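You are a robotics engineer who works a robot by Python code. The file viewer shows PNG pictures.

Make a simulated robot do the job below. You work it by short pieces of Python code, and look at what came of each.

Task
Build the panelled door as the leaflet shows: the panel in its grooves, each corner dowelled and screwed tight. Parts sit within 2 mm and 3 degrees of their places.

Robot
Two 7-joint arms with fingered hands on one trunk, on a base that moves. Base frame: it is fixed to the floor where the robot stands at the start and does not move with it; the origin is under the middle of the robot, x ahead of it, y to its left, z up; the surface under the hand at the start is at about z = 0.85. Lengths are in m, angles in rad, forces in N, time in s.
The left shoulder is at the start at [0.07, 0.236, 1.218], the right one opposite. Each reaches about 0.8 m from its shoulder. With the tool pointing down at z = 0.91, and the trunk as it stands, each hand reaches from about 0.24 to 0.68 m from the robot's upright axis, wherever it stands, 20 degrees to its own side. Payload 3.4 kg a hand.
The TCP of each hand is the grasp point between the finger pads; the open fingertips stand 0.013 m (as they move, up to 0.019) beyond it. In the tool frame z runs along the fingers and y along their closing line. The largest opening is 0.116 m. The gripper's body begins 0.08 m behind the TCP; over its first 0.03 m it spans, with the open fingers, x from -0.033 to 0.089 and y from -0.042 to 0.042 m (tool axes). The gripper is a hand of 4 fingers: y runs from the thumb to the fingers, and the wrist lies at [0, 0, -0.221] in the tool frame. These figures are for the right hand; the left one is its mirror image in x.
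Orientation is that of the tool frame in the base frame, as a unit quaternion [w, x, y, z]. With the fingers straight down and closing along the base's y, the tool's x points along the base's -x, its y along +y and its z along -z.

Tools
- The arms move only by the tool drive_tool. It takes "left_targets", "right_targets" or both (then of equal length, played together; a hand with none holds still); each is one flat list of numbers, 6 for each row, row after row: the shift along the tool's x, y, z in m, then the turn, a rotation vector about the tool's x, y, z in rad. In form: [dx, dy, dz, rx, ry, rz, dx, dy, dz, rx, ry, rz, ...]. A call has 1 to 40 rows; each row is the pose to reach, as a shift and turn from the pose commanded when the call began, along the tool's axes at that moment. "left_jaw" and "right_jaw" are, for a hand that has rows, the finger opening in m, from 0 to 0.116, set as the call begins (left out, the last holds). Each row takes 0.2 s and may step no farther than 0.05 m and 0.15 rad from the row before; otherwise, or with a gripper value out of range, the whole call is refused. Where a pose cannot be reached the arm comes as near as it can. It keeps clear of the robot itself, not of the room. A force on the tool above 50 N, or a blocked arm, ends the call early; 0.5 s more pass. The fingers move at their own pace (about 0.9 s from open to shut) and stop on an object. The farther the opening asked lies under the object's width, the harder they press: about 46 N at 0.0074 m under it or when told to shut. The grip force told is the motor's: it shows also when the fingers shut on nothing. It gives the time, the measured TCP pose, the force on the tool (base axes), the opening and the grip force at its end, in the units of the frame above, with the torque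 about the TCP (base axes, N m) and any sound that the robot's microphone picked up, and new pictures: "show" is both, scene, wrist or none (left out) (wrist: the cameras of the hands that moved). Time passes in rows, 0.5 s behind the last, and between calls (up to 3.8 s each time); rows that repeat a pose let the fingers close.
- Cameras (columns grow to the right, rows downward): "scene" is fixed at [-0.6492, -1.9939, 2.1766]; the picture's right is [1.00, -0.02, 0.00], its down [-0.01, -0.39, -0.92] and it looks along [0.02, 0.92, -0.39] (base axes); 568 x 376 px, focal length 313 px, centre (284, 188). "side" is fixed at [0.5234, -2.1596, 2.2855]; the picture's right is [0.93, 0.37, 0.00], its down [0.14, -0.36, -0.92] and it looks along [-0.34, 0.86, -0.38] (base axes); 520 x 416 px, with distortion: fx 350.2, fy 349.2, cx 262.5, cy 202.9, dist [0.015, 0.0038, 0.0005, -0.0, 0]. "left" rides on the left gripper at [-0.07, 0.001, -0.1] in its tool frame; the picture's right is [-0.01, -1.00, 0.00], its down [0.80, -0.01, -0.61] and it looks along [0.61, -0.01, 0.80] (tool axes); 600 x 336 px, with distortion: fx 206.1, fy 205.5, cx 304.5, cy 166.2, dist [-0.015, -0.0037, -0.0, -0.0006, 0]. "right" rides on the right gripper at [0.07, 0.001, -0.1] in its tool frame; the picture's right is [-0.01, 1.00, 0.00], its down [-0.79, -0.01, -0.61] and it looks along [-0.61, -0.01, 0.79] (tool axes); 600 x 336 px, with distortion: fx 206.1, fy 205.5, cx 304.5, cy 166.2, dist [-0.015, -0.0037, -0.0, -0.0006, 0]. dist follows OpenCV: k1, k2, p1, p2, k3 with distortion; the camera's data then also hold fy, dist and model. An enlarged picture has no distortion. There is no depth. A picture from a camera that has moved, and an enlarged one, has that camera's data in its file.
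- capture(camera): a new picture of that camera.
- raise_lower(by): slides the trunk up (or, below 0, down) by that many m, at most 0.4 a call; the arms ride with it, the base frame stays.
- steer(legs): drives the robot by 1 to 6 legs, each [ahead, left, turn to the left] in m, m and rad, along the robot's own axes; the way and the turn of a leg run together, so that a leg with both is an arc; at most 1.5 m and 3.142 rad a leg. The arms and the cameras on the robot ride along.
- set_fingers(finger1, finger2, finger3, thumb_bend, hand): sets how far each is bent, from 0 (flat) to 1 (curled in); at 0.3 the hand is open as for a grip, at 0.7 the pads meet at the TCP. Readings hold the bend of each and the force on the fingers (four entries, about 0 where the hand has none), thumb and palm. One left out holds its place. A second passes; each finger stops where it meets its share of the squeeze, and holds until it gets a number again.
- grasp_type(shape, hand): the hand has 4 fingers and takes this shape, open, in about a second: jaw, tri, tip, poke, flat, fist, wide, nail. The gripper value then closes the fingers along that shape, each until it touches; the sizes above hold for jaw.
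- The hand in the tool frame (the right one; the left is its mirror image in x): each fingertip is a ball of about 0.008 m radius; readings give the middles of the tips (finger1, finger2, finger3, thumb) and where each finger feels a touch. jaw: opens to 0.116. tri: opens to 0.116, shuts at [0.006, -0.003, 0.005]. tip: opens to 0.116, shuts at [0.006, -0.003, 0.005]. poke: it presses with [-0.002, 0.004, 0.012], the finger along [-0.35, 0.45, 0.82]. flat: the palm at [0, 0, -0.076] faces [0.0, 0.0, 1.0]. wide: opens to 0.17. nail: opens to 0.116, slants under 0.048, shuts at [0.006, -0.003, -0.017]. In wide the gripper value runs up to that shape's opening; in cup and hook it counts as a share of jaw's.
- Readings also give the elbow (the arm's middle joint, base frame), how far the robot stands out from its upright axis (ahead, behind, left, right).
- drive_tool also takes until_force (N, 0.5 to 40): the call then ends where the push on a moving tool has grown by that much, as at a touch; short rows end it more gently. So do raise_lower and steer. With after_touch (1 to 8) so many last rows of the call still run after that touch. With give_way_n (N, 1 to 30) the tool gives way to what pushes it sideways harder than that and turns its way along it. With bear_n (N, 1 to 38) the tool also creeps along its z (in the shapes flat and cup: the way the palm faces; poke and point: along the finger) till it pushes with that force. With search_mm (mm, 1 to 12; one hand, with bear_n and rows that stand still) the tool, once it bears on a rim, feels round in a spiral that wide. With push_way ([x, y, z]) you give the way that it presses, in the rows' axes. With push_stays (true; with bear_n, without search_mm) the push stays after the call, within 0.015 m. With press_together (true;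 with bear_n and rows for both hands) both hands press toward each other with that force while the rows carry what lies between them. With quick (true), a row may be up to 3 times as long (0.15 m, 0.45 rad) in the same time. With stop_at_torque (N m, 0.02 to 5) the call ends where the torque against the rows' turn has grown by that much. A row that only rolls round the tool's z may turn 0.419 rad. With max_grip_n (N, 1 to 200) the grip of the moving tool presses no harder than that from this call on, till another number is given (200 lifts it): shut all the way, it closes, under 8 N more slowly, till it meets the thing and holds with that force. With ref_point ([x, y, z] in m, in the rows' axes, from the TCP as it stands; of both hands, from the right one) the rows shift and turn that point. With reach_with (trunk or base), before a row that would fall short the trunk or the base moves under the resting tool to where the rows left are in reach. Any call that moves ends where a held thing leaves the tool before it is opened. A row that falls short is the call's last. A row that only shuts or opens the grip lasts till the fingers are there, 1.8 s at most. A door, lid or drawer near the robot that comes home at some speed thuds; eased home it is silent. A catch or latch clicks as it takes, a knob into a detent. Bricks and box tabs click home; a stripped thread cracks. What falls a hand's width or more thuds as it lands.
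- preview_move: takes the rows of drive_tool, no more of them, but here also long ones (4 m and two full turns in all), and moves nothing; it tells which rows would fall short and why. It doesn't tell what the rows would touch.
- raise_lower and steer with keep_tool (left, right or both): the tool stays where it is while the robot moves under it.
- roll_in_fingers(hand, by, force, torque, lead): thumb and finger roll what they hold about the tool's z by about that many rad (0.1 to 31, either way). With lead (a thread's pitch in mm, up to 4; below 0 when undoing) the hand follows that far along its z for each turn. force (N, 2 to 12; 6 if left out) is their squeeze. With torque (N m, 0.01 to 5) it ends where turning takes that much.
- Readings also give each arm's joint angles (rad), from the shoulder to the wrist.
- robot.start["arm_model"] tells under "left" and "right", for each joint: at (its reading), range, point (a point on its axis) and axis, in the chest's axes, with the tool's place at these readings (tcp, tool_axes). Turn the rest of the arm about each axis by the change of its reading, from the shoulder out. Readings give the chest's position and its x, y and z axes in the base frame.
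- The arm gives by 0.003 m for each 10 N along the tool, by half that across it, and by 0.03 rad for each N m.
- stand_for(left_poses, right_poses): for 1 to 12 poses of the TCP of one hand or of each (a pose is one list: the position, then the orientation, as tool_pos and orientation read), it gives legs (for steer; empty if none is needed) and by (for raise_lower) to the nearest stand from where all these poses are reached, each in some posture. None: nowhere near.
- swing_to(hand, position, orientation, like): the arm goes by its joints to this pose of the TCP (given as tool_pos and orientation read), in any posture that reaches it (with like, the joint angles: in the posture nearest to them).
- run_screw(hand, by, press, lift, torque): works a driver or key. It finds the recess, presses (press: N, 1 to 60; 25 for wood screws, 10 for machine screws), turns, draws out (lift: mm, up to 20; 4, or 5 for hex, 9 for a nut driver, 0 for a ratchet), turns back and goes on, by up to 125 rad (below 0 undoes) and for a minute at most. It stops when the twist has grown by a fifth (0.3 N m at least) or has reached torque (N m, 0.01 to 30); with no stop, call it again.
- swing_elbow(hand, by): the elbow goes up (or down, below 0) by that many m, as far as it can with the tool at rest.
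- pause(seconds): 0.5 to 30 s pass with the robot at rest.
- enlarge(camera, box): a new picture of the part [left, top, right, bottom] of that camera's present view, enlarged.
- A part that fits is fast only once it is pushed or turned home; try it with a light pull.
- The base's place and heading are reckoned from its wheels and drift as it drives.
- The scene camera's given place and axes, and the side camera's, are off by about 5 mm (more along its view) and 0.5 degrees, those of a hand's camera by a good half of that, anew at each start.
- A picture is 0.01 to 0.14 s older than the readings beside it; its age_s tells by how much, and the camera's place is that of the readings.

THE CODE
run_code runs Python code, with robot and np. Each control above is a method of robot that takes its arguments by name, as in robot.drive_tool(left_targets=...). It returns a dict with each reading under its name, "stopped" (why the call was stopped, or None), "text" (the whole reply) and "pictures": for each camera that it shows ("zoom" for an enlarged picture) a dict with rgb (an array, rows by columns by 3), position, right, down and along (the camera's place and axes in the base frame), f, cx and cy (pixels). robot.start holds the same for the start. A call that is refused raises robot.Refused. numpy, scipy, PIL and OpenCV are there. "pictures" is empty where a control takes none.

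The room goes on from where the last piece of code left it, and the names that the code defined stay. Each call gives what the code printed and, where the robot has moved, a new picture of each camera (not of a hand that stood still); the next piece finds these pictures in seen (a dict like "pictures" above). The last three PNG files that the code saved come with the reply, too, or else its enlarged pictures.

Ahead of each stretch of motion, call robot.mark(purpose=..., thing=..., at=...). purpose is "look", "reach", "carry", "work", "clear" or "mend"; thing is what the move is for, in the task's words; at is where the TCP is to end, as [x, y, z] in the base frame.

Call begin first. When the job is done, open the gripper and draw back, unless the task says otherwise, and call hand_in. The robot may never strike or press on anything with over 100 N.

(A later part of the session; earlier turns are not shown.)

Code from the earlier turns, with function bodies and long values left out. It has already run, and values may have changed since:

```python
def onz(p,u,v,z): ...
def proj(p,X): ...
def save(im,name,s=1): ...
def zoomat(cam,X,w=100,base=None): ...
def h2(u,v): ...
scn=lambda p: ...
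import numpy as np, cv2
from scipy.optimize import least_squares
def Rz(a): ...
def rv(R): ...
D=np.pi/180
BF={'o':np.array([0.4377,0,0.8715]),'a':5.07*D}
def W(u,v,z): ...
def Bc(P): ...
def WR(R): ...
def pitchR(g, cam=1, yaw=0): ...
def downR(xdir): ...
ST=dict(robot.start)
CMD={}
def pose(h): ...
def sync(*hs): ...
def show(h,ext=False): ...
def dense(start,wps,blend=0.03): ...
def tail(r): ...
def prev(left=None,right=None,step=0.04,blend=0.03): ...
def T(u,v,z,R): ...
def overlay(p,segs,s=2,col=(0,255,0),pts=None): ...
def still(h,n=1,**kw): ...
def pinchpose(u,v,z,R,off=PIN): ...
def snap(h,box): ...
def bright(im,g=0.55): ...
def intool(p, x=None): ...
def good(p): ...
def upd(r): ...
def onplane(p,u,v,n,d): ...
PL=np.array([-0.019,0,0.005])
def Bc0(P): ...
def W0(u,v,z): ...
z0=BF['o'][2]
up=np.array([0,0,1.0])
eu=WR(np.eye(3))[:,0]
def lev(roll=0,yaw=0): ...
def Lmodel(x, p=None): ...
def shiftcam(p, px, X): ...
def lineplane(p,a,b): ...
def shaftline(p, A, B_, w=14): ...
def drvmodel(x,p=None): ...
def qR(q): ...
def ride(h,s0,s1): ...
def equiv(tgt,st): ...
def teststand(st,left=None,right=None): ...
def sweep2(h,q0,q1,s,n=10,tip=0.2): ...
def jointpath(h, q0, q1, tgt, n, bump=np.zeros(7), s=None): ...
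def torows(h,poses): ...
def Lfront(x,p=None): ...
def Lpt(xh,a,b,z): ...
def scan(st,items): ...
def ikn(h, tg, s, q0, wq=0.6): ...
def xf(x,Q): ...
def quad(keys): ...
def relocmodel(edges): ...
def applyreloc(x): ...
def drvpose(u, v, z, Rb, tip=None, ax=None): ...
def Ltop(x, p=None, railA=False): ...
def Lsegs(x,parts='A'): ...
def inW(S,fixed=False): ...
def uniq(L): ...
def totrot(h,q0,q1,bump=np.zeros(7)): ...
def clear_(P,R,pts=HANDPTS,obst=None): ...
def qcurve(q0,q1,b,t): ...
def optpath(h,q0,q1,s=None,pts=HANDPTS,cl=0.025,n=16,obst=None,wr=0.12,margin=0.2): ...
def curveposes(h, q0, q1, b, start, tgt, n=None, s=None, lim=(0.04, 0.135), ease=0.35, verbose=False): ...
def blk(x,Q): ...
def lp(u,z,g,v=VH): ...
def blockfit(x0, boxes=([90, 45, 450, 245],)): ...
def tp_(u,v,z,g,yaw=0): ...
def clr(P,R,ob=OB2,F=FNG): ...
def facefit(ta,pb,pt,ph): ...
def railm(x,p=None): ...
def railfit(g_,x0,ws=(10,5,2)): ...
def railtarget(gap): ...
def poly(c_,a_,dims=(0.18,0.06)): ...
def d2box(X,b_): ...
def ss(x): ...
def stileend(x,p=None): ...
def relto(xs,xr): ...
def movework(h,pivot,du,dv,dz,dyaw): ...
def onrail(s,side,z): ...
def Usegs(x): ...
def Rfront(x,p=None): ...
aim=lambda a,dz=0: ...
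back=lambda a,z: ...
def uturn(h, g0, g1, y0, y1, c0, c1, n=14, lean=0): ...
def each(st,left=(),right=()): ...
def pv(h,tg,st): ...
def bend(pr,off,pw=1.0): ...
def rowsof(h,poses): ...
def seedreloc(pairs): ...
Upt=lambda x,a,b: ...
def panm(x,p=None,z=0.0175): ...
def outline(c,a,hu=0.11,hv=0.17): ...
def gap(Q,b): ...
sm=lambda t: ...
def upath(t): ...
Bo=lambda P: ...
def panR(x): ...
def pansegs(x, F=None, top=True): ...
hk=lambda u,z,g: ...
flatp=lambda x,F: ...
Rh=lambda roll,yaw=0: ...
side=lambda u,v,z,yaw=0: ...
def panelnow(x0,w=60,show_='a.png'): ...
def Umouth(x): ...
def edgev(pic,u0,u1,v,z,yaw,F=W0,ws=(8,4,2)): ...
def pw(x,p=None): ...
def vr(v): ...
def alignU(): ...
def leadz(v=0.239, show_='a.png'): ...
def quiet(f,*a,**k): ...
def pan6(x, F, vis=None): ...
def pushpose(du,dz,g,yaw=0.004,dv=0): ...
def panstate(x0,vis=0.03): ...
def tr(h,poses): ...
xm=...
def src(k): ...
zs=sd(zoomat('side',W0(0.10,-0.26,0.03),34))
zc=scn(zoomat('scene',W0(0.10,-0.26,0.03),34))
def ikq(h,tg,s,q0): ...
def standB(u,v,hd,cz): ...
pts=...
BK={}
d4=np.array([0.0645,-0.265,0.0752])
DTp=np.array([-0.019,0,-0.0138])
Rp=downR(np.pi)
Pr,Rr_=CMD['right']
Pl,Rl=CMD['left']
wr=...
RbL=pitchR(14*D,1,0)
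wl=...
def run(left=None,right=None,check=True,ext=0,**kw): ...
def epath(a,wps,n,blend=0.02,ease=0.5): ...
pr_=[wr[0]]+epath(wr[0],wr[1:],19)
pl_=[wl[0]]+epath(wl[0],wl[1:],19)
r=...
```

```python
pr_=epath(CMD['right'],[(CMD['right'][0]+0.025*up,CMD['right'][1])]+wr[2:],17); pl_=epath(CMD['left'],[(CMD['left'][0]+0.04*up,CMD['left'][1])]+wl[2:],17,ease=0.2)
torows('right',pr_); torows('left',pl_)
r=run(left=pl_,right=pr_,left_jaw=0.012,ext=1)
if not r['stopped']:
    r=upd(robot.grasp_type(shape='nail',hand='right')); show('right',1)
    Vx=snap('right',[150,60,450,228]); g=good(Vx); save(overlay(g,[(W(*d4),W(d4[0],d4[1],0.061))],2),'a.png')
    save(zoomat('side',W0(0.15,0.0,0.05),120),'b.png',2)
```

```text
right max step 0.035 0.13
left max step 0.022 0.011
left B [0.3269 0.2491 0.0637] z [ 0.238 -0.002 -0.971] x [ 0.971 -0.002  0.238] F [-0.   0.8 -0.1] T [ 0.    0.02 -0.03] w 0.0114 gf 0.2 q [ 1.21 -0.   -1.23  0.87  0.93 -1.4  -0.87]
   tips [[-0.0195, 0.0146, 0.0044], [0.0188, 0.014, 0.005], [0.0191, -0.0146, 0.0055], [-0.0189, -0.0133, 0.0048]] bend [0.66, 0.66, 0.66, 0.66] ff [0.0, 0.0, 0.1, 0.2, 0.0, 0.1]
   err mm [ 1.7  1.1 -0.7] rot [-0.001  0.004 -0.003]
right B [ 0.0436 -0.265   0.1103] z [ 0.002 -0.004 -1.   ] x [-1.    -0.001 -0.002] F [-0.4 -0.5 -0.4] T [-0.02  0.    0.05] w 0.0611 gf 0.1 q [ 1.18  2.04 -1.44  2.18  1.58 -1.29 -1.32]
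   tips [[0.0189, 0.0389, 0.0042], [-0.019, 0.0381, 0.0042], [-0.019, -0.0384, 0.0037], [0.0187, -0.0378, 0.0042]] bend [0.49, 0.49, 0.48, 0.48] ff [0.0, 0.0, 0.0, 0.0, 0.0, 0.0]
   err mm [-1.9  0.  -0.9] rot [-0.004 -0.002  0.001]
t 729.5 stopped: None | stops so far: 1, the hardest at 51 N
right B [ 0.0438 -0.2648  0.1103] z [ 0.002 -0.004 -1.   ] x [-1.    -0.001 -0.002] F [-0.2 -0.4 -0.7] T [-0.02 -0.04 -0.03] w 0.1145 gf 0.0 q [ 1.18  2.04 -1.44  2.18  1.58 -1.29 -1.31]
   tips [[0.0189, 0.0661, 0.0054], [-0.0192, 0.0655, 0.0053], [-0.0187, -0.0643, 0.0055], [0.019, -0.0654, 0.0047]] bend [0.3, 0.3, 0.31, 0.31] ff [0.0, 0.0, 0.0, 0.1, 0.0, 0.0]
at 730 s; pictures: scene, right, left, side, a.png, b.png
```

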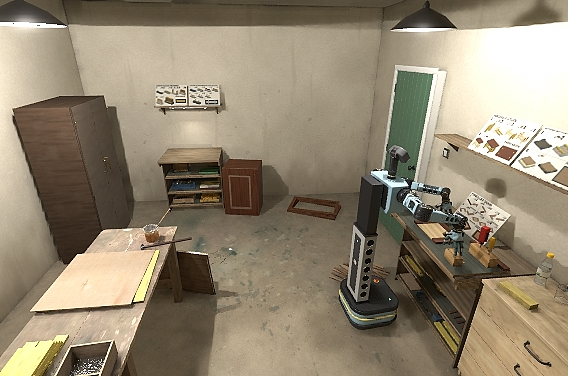

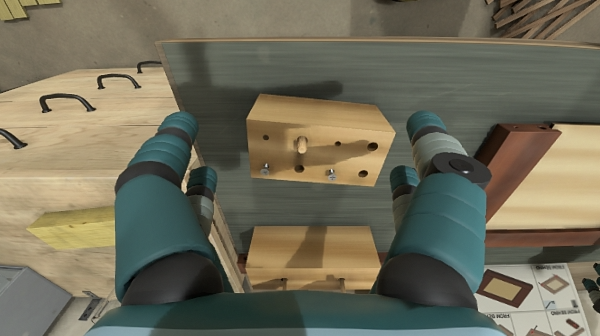

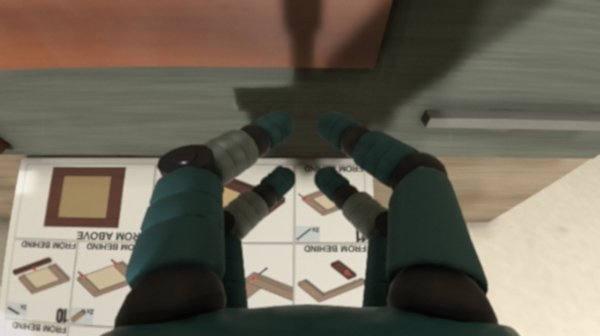

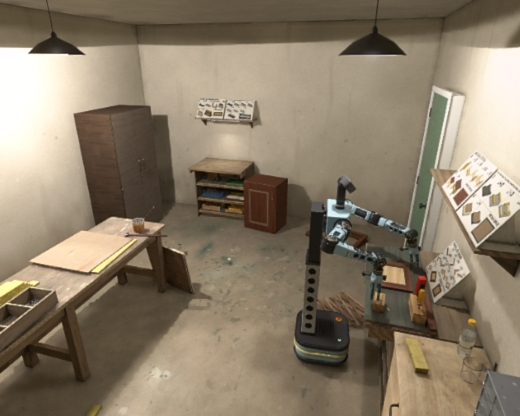

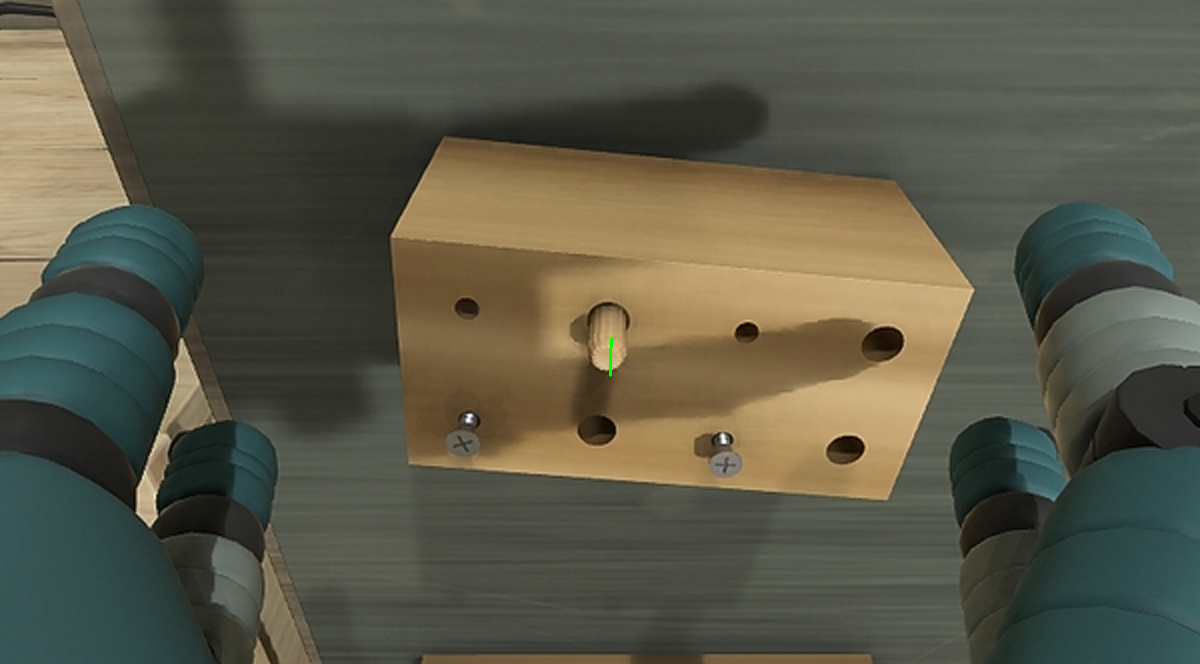

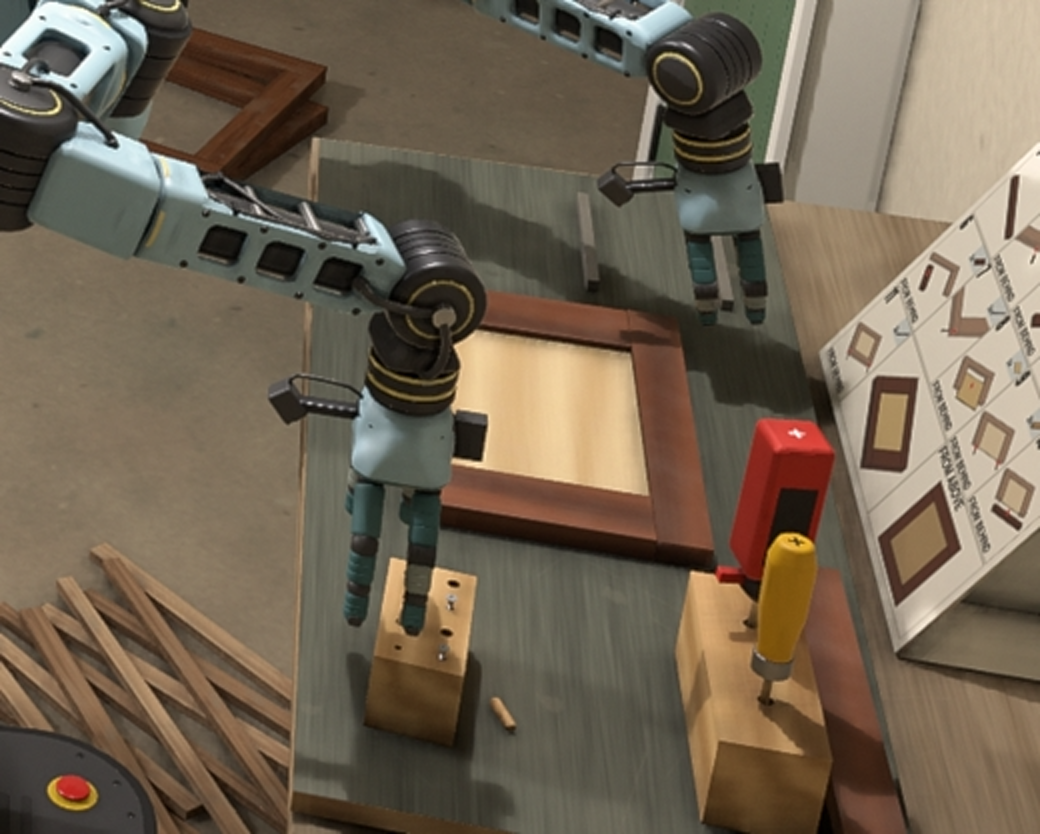

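```python
tx=intool(Vx)
obs=[(tx,(466,308),(0,-0.03,0)),(tx,(746.5,331.5),(0,0.03,0)),(tx,(882,343),(0,0.06,0)),(tx,(597,430),(0.03,0,0)),(tx,(845,449.5),(0.03,0.06,0)),(tx,(391,238),(-0.015,-0.045,0)),(tx,(974,290),(-0.015,0.075,0)),(tx,(408,464),(0.045,-0.045,0)),(tx,(889,499),(0.045,0.075,0)),(tx,(444,137),(-0.015,-0.045,-0.061)),(tx,(894,181),(-0.015,0.075,-0.061))]
def fitblk(obs,x0,free=6):
    x0=np.array(x0,float)
    f=lambda y: np.concatenate([proj(p,blk(np.r_[y,x0[free:]],Q))-h2(*px) for p,px,Q in obs])
    r=least_squares(f,x0[:free]); print('blk',r.x.round(4),'res',np.abs(r.fun).max().round(2)); return np.r_[r.x,x0[free:]]
xb=fitblk(obs,[-0.015,0,0.05,np.pi+0.1,0,0]); xb4=fitblk(obs,[-0.015,0,0.05,np.pi+0.1,0,0],4)
ez=np.array([0,0,1.])
tp=onplane(tx,*h2(608.5,355),ez,xb[2]-0.0142); print('top',tp)
Vl=snap('left',[150,20,450,188]); gl=good(Vl)
print('far face',Bc(onz(gl,*h2(200,190),z0+0.02)))
save(overlay(gl,inW(Umouth(xm)+[(np.array([0.2946,0.1,0.02]),np.array([0.2946,0.293,0.02]))],False),2),'a.png')
```

```text
blk [-0.0157 -0.001   0.0491  3.2419 -0.003  -0.0014] res 0.73
blk [-0.0157 -0.0009  0.049   3.2435] res 0.84
top [-0.0153 -0.0008  0.0349]
far face [0.2934 0.184  0.02  ]
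at 730 s; pictures: a.png
```

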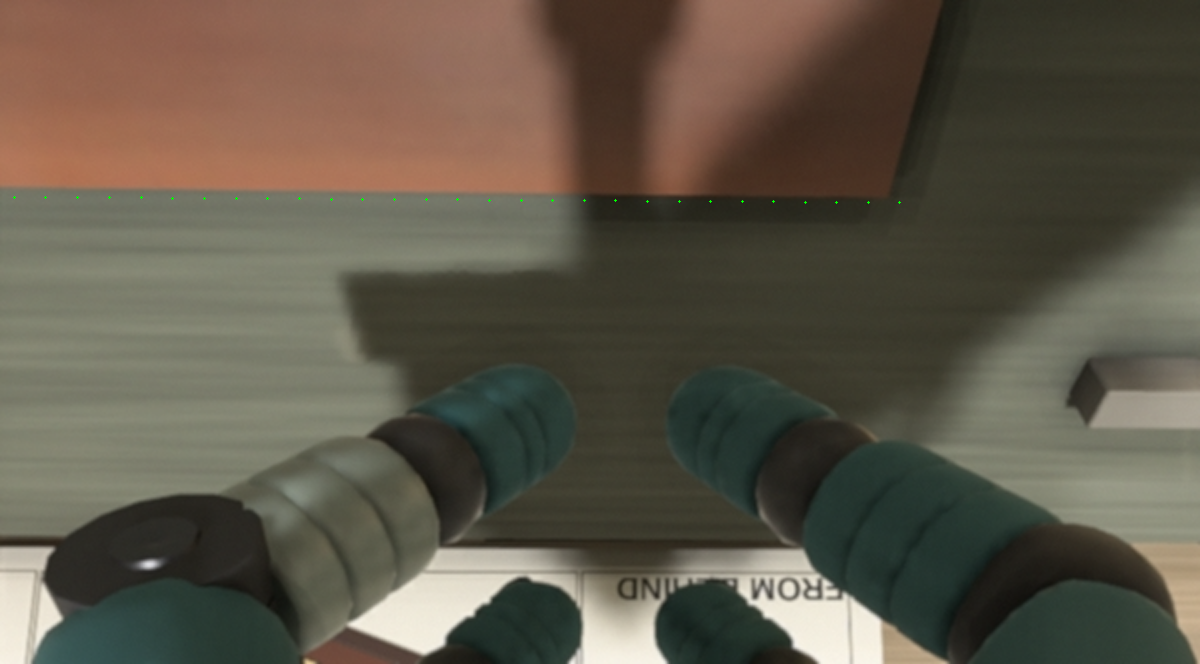

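```python
P_,R_=CMD['right']; dl=np.array([0.0036,-0.0008,0.0455])
pr_=[(P_+R_@(dl*[min(1,f*3),min(1,f*3),f]),R_) for f in (0.04,0.12,0.25,0.42,0.62,0.8,0.93,1.0)]
bsL=pinchpose(0.3055,0.248,0.010,RbL,PL)
pl_=epath(CMD['left'],[pinchpose(0.3085,0.248,0.02,RbL,PL),bsL],8,blend=0.005)
r=run(left=pl_,right=pr_,right_jaw=0.016,ext=1)
Vx=snap('right',[150,100,450,268]); save(bright(Vx,0.8),'a.png',2)
Vy=snap('right',[265,165,345,225]); save(overlay(intool(Vy),[(np.array([-0.0189,0.0,-0.0106]),np.array([-0.0189,0.0,0.0036]))],2),'b.png')
```

```text
left B [0.3235 0.2459 0.0191] z [ 0.24  -0.002 -0.971] x [ 0.971 -0.002  0.24 ] F [ 0.3 -0.   0.2] T [-0.02 -0.01  0.  ] w 0.0114 gf 0.1 q [ 1.15 -0.04 -1.25  0.78  0.89 -1.3  -0.88]
   tips [[-0.0195, 0.0146, 0.0044], [0.0188, 0.014, 0.005], [0.0191, -0.0146, 0.0055], [-0.0189, -0.0133, 0.0048]] bend [0.66, 0.66, 0.66, 0.66] ff [0.1, 0.0, 0.0, 0.1, 0.1, 0.1]
   err mm [ 0.7 -2.1 -0.3] rot [-0.001  0.002 -0.003]
right B [ 0.0415 -0.2654  0.0659] z [ 0.002 -0.004 -1.   ] x [-1.    -0.001 -0.002] F [ 0.2 -0.2  0.3] T [-0.    0.07  0.  ] w 0.0149 gf 0.1 q [ 1.16  1.99 -1.58  2.14  1.49 -1.16 -1.29]
   tips [[0.0196, 0.0156, -0.0185], [-0.0188, 0.0164, -0.0167], [-0.0189, -0.0148, -0.018], [0.0186, -0.0157, -0.0172]] bend [0.71, 0.7, 0.71, 0.48] ff [0.1, 0.0, 0.0, 0.0, 0.1, 0.0]
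   err mm [-0.4  0.4  0.2] rot [-0.004 -0.002  0.001]
t 732.6 stopped: None | stops so far: 1, the hardest at 51 N
at 733 s; pictures: scene, right, left, side, a.png, b.png
```

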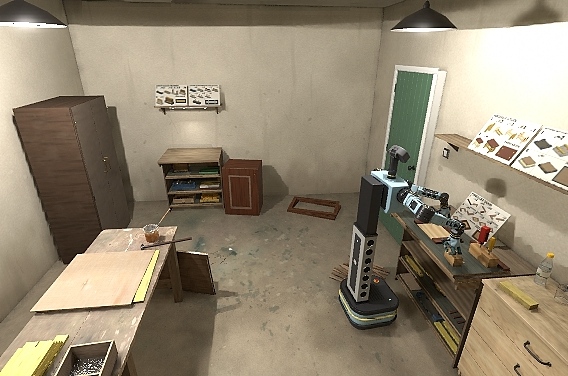

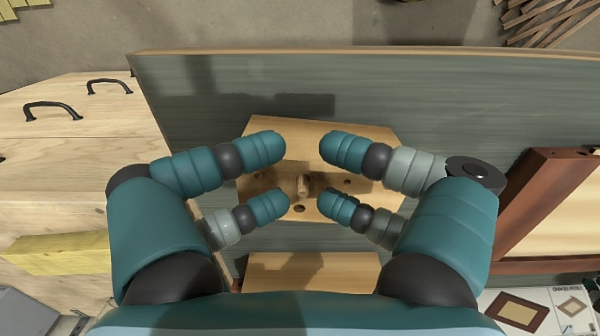

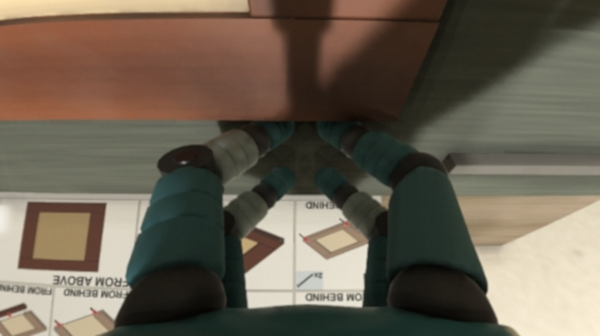

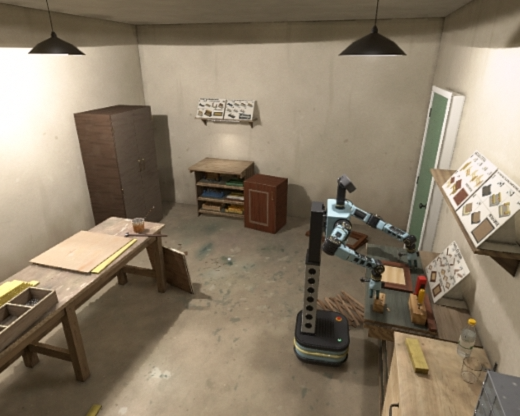

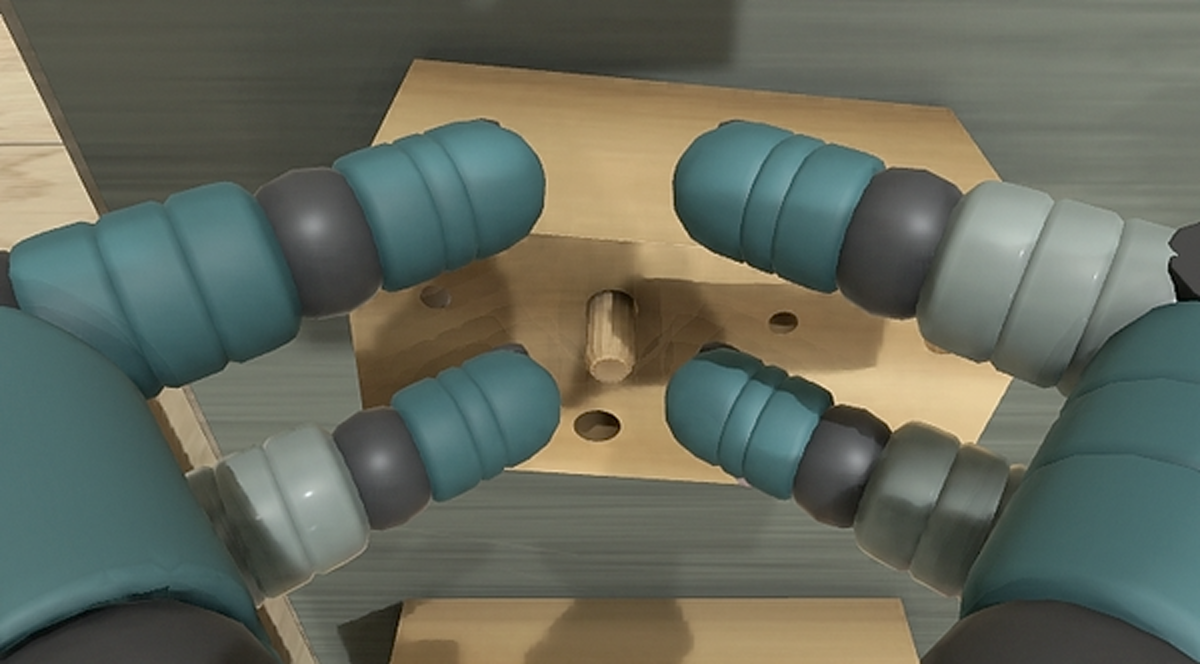

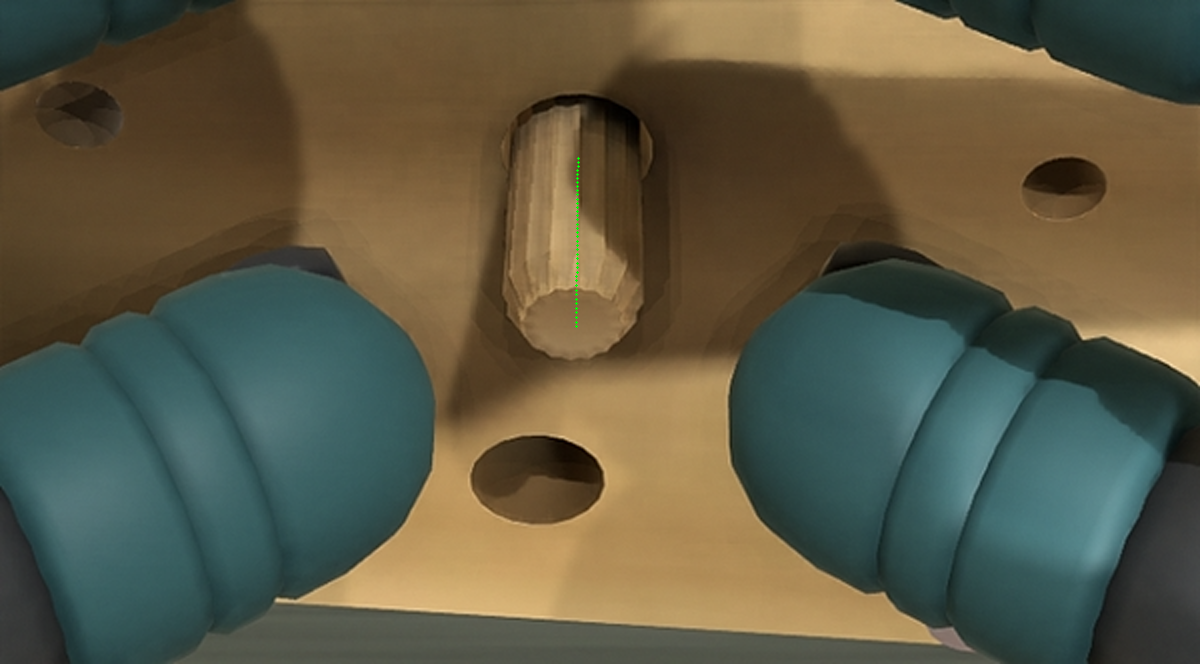

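```python
tx,ty=intool(Vx),intool(Vy)
obs=[(tx,(436,296),(0,-0.03,0)),(tx,(783,322),(0,0.03,0)),(tx,(597,425),(0.03,0,0)),(tx,(415,59),(-0.015,-0.045,-0.061)),(tx,(950,109),(-0.015,0.075,-0.061)),(ty,(79,115),(0,-0.03,0)),(ty,(1064,188),(0,0.03,0)),(ty,(538,479),(0.03,0,0))]
xb=fitblk(obs,np.r_[-0.019,0,0.003,xb[3:]],4)
tp=onplane(ty,*h2(574,323),ez,xb[2]-0.0142); print('top',tp)
P_,R_=CMD['right']; dl=tp-np.array([-0.0189,0.0003,-0.0140]); print(dl)
grab=(P_+R_@dl,R_); g0=Bc(grab[0]+R_@np.array([-0.019,0,-0.0095])); print('pinch pt',g0)
OB3={'rail':(0.074,0.295,-0.047,0.293,0.02),'block':(0.045,0.117,-0.314,-0.188,0.061),'holder':(0.263,0.333,-0.345,-0.155,0.07)}
rel=[(0,0,0.010),(0,0,0.022),(0.0005,0.004,0.028),(0.004,0.028,0.029),(0.010,0.068,0.028),(0.017,0.112,0.018),(0.023,0.146,-0.008),(0.027,0.159,-0.033),(0.028,0.161,-0.0445)]
for a_ in (20,42,64,82): rel.append((0.028-0.0255*np.sin(a_*D),0.161,-0.0452-0.0255*(1-np.cos(a_*D))+0.004*np.sin(a_*D)))
carry=[(grab[0]+WR(np.eye(3))@np.array(w),R_) for w in rel]
for P,R in carry: print(Bc(P+R@np.array([-0.019,0,-0.0095])),clr(P,R,OB3))
torows('right',carry); print(robot.preview_move(right_targets=rowsof('right',[grab]+carry))['text'][:100])
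```

```text
blk [-0.0189 -0.      0.0043  3.2426] res 0.64
top [-0.0193 -0.0001 -0.0099]
[-0.0004 -0.0004  0.0041]
pinch pt [ 0.0613 -0.2662  0.0711]
[ 0.0613 -0.2662  0.0811] {'rail': 0.178, 'block': 0.018, 'holder': 0.175}
[ 0.0613 -0.2662  0.0931] {'rail': 0.184, 'block': 0.03, 'holder': 0.176}
[ 0.0618 -0.2622  0.0991] {'rail': 0.184, 'block': 0.036, 'holder': 0.177}
[ 0.0653 -0.2382  0.1001] {'rail': 0.165, 'block': 0.037, 'holder': 0.174}
[ 0.0713 -0.1982  0.0991] {'rail': 0.135, 'block': 0.036, 'holder': 0.167}
[ 0.0783 -0.1542  0.0891] {'rail': 0.101, 'block': 0.035, 'holder': 0.159}
[ 0.0843 -0.1202  0.0631] {'rail': 0.064, 'block': 0.023, 'holder': 0.156}
[ 0.0883 -0.1072  0.0381] {'rail': 0.037, 'block': 0.016, 'holder': 0.155}
[ 0.0893 -0.1052  0.0266] {'rail': 0.025, 'block': 0.017, 'holder': 0.155}
[ 0.0806 -0.1052  0.0258] {'rail': 0.024, 'block': 0.017, 'holder': 0.163}
[ 0.0722 -0.1052  0.0221] {'rail': 0.021, 'block': 0.017, 'holder': 0.171}
[ 0.0664 -0.1052  0.0152] {'rail': 0.015, 'block': 0.017, 'holder': 0.177}
[ 0.064  -0.1052  0.0079] {'rail': 0.009, 'block': 0.017, 'holder': 0.179}
right max step 0.046 0.0
every row is in reach
right fingertips at the last pose, as now bent (base frame): [[0.474, -0.088,
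at 733 s; pictures: scene, side
```

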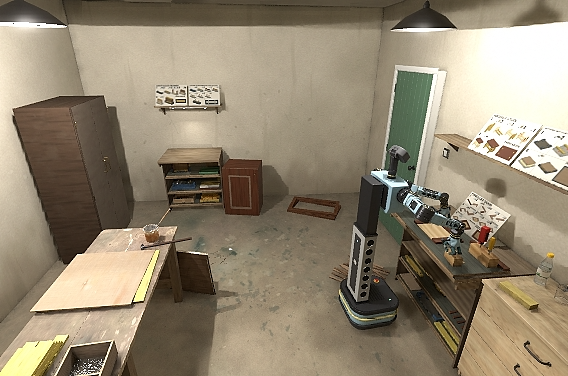

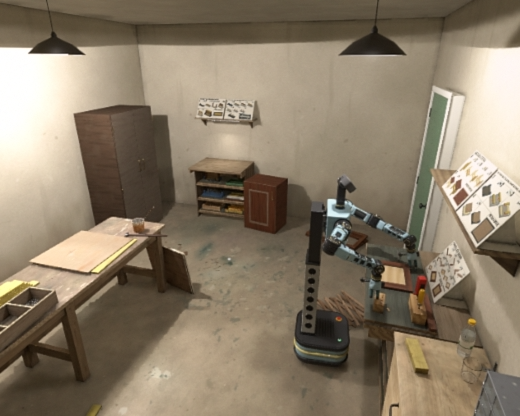

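```python
r=run(right=[grab],ext=1)
def holesegs(xx,L):
    c_=np.linspace(0,2*np.pi,9); S=[]
    for a0,b0_,rr in L: S+=[(blk(xx,(a0+rr*np.cos(a_),b0_+rr*np.sin(a_),0)),blk(xx,(a0+rr*np.cos(b_),b0_+rr*np.sin(b_),0))) for a_,b_ in zip(c_,c_[1:])]
    return S
Vx=snap('right',[150,100,450,268]); save(bright(Vx,0.8),'a.png',2)
Vy=snap('right',[260,170,350,220]); save(overlay(intool(Vy),[(np.array([-0.0189,0.0,-0.014]),np.array([-0.0189,0.0,0.0002]))],2),'b.png')
```

```text
right B [ 0.0416 -0.2659  0.0626] z [-0.    -0.004 -1.   ] x [-1.    -0.001  0.   ] F [-0.3  0.2  0.3] T [ 0.01 -0.01  0.01] w 0.015 gf 0.1 q [ 1.16  1.98 -1.59  2.14  1.49 -1.15 -1.29]
   tips [[0.0187, 0.0156, -0.0176], [-0.0188, 0.0164, -0.0167], [-0.0191, -0.0162, -0.0171], [0.0183, -0.0157, -0.0168]] bend [0.7, 0.7, 0.7, 0.48] ff [0.0, 0.0, 0.0, 0.0, 0.0, 0.1]
   err mm [-0.7  0.3  1. ] rot [-0.004  0.     0.001]
t 733.3 stopped: None | stops so far: 1, the hardest at 51 N
at 733 s; pictures: scene, right, side, a.png, b.png
```

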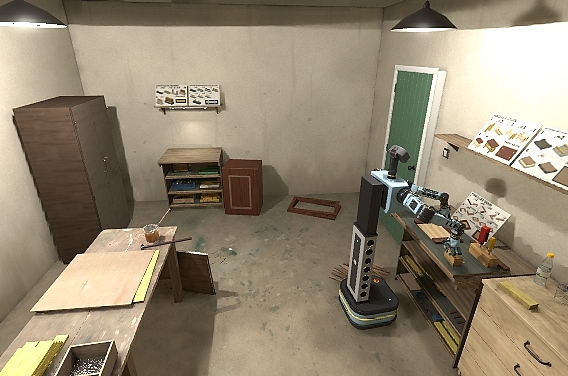

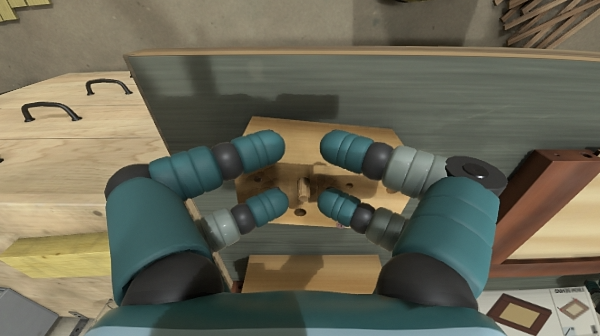

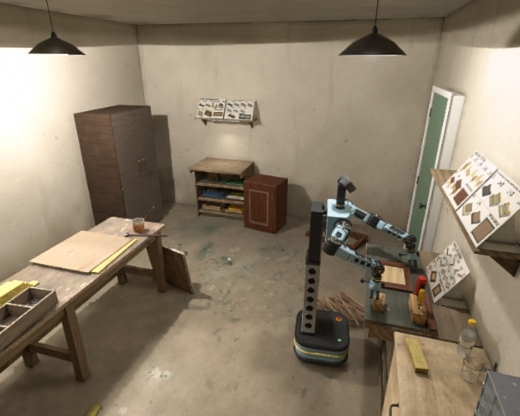

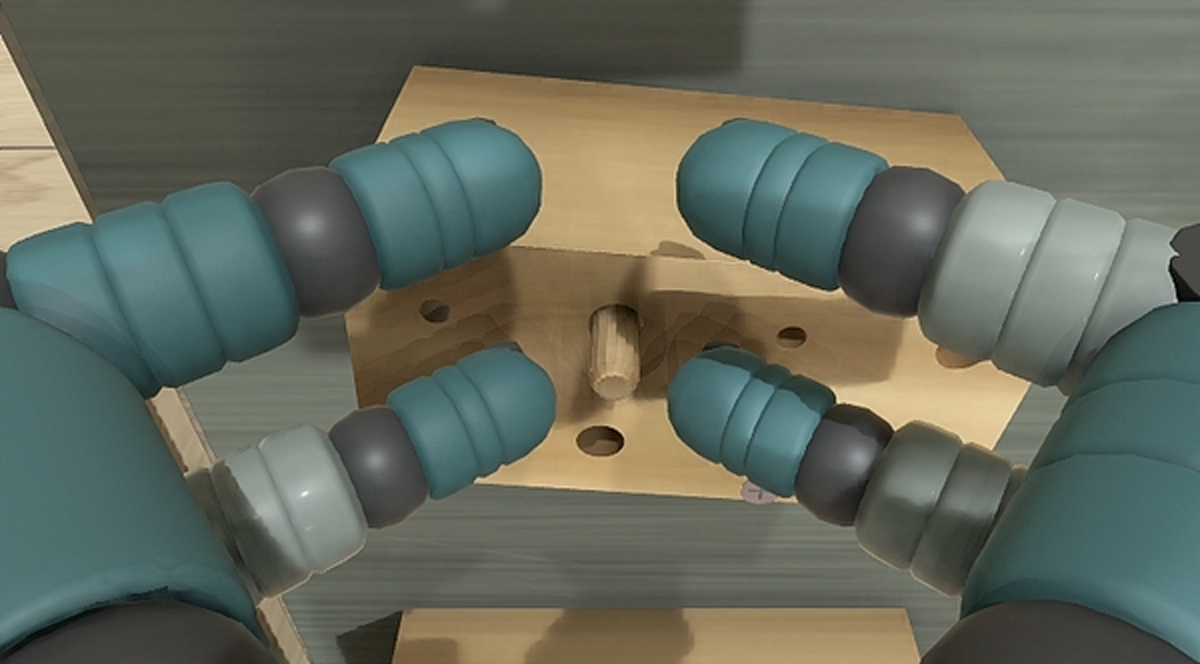

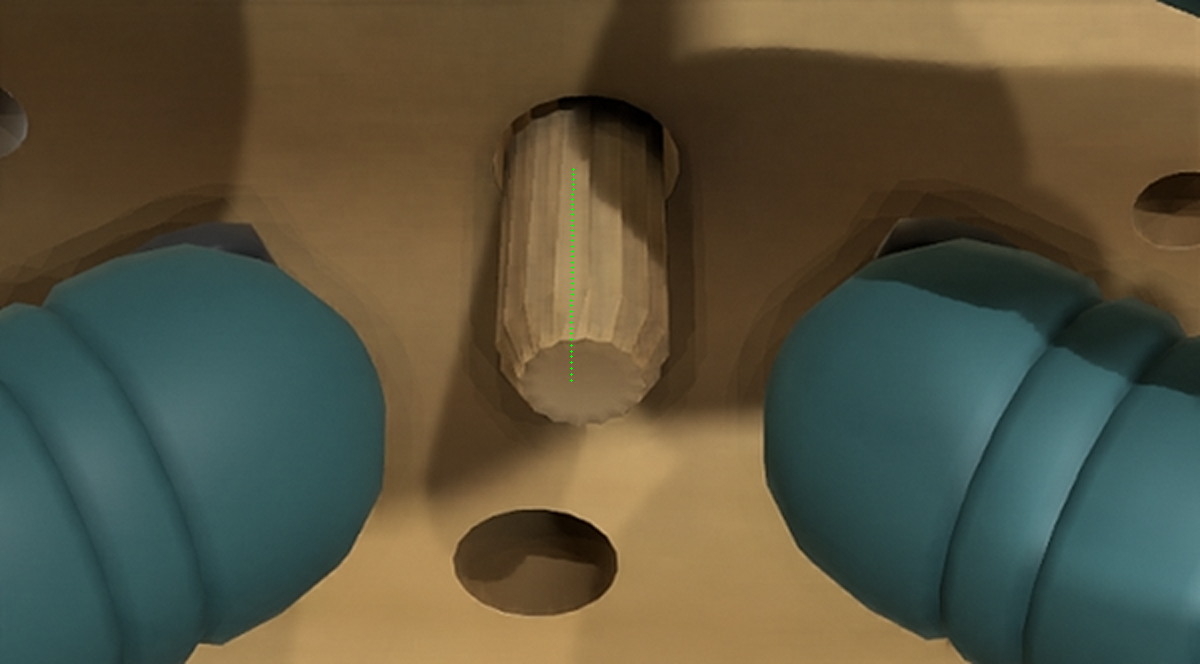

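```python
tx,ty=intool(Vx),intool(Vy)
obs=[(tx,(434,311),(0,-0.03,0)),(tx,(791.5,337),(0,0.03,0)),(tx,(600,441),(0.03,0,0)),(tx,(414,66),(-0.015,-0.045,-0.061)),(tx,(959,115),(-0.015,0.075,-0.061)),(ty,(536,563),(0.03,0,0))]
xb=fitblk(obs,np.r_[-0.019,0,0.001,xb[3:]],4)
tp=onplane(ty,*h2(583,381),ez,xb[2]-0.0142); print('top',tp)
assert abs(tp[0]+0.019)<0.0012 and -0.0148<tp[2]<-0.013
robot.mark(purpose='carry',thing='third dowel',at=[float(x) for x in carry[-1][0]])
r=still('right',3,right_jaw=0.0,max_grip_n=4); print(ST.get('right_touch'),ST['time_s'])
box=[270,160,340,225]; i0=snap('right',box)
r=run(right=carry,check=False,ext=1); print(ST.get('right_touch'))
i1=snap('right',[240,150,370,290])
save(bright(i0,0.7),'a.png'); save(bright(i1,0.6),'b.png',2); save(zoomat('side',W0(0.08,-0.15,0.03),50),'c.png',2)
```

```text
blk [-0.0186  0.0006  0.0002  3.2411] res 0.41
top [-0.019   0.0006 -0.014 ]
right B [ 0.0416 -0.2657  0.0628] z [ 0.002 -0.004 -1.   ] x [-1.    -0.001 -0.002] F [0.9 0.6 0.4] T [-0.02 -0.01 -0.02] w 0.0 gf 4.2 q [ 1.16  1.98 -1.59  2.14  1.49 -1.15 -1.29]
   tips [[0.0192, 0.0069, -0.0183], [-0.0188, 0.0059, -0.0177], [-0.0186, -0.0058, -0.018], [0.0185, -0.0044, -0.0169]] bend [0.76, 0.76, 0.76, 0.56] ff [0.0, 0.0, 0.0, 0.1, 0.0, 0.1]
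stopped: None | right joints allow a turn about the tool's z of: [4.189, -1.571] | stops so far: 1, the hardest at 51 N
None 734.5
right B [ 0.0448 -0.1043 -0.0015] z [ 0.002 -0.004 -1.   ] x [-1.    -0.001 -0.002] F [ 0.9  0.6 -0.4] T [-0.04  0.02  0.01] w 0.0 gf 4.7 q [ 1.    1.56 -1.62  2.32  1.11 -1.14 -0.59]
   tips [[0.0192, 0.0069, -0.0183], [-0.0188, 0.0059, -0.0177], [-0.0186, -0.0058, -0.018], [0.0185, -0.0044, -0.0169]] bend [0.76, 0.76, 0.76, 0.56] ff [0.1, 0.0, 0.0, 0.1, 0.1, 0.0]
   err mm [-0.3  0.9  0.1] rot [-0.004 -0.002  0.001]
t 737.8 stopped: None | stops so far: 1, the hardest at 51 N
None
at 738 s; pictures: scene, right, side, a.png, b.png, c.png
```

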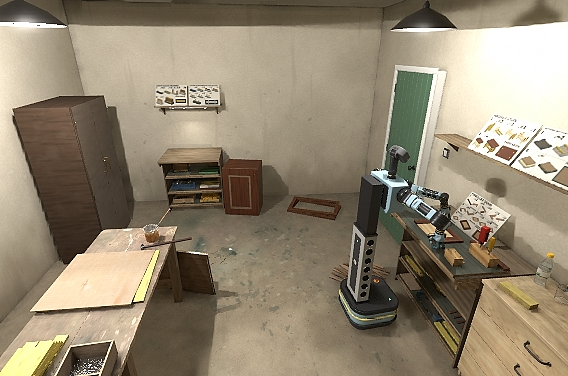

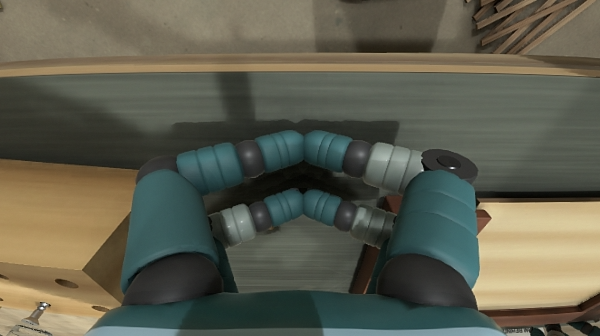

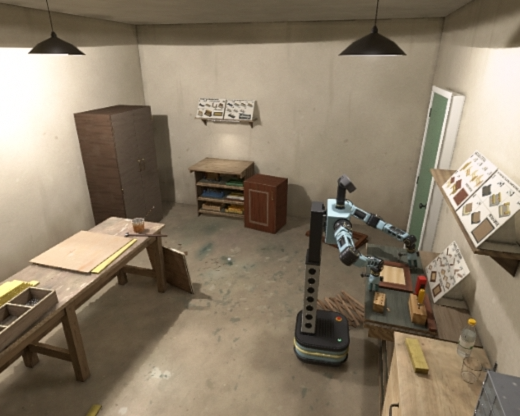

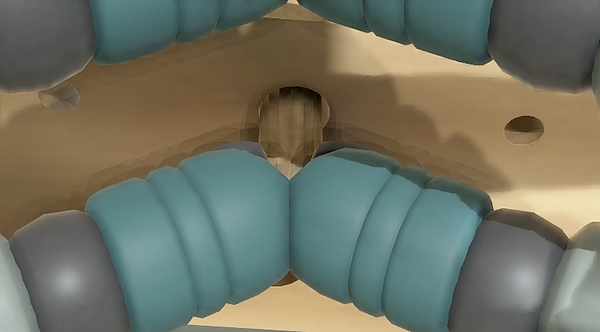

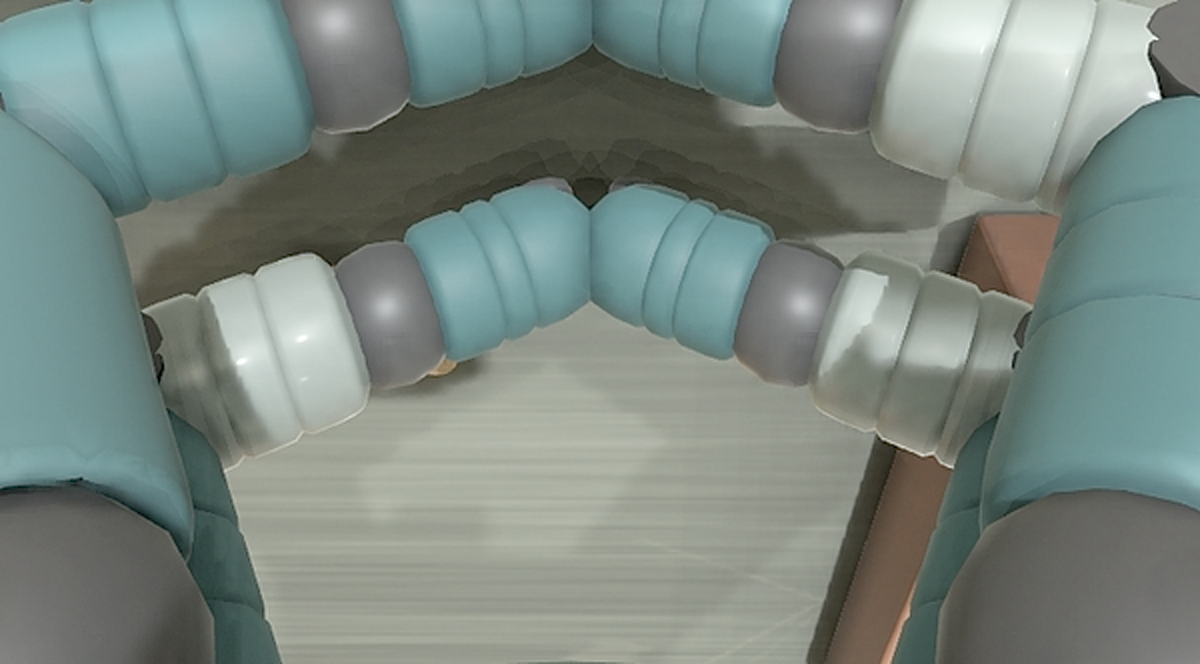

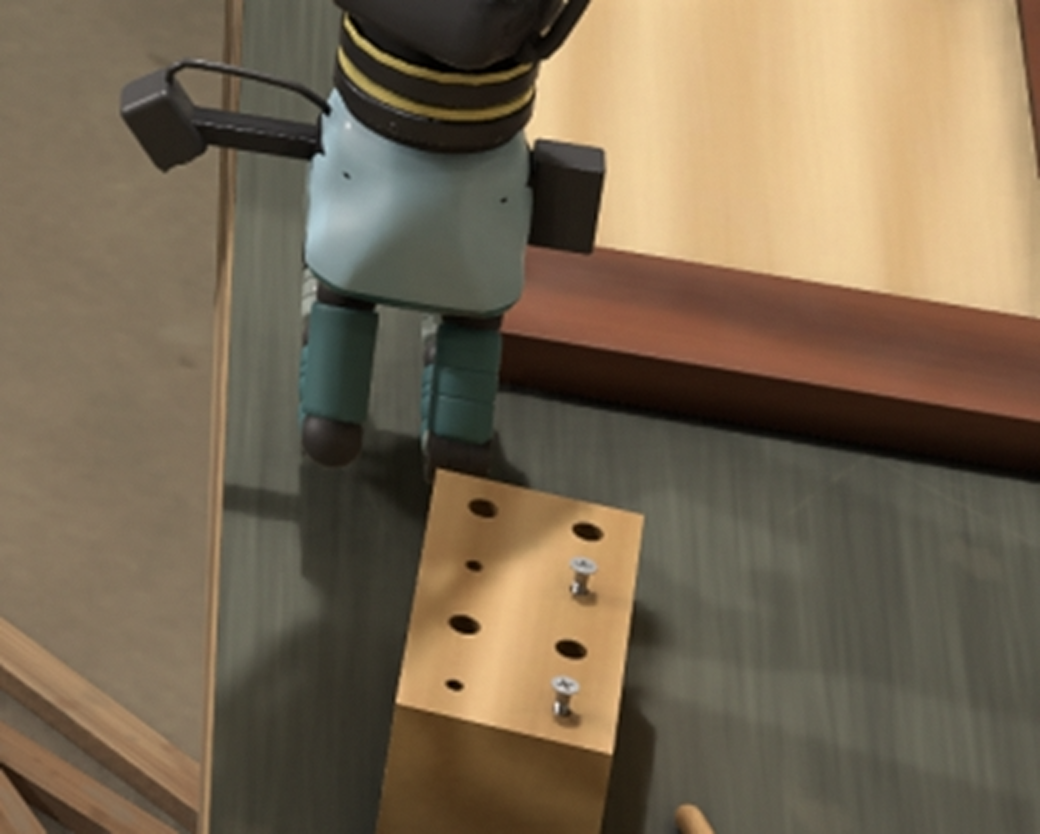

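```python
print(r['text'][-400:])
zc=scn(zoomat('scene',W0(0.08,-0.12,0.01),30)); save(bright(zc,0.7),'a.png',2)
i2=snap('right',[255,185,325,235]); save(bright(i2,0.6),'b.png',2)
print(Bc(onz(good(i1),*h2(440,362),z0+0.005)))
```

```text
t_elbow: [0.3414, -0.3248, 1.2299]
right joints allow a turn about the tool's z of: [3.491, -2.269]
trunk travel left (down, up): [-0.756, 0.184]
robot x, y, heading: [0.1419, 0.1548, 0.203]
stands out: [0.641, 0.263, 0.292, 0.576]
chest position: [0.1448, 0.1506, 1.2507]
chest axes: [[0.9788, 0.2049, -0.0024], [-0.2049, 0.9788, 0.0015], [0.0027, -0.0009, 1.0]]
stops so far: 1, the hardest at 51 N
[ 0.1023 -0.1275  0.005 ]
at 738 s; pictures: a.png, b.png
```

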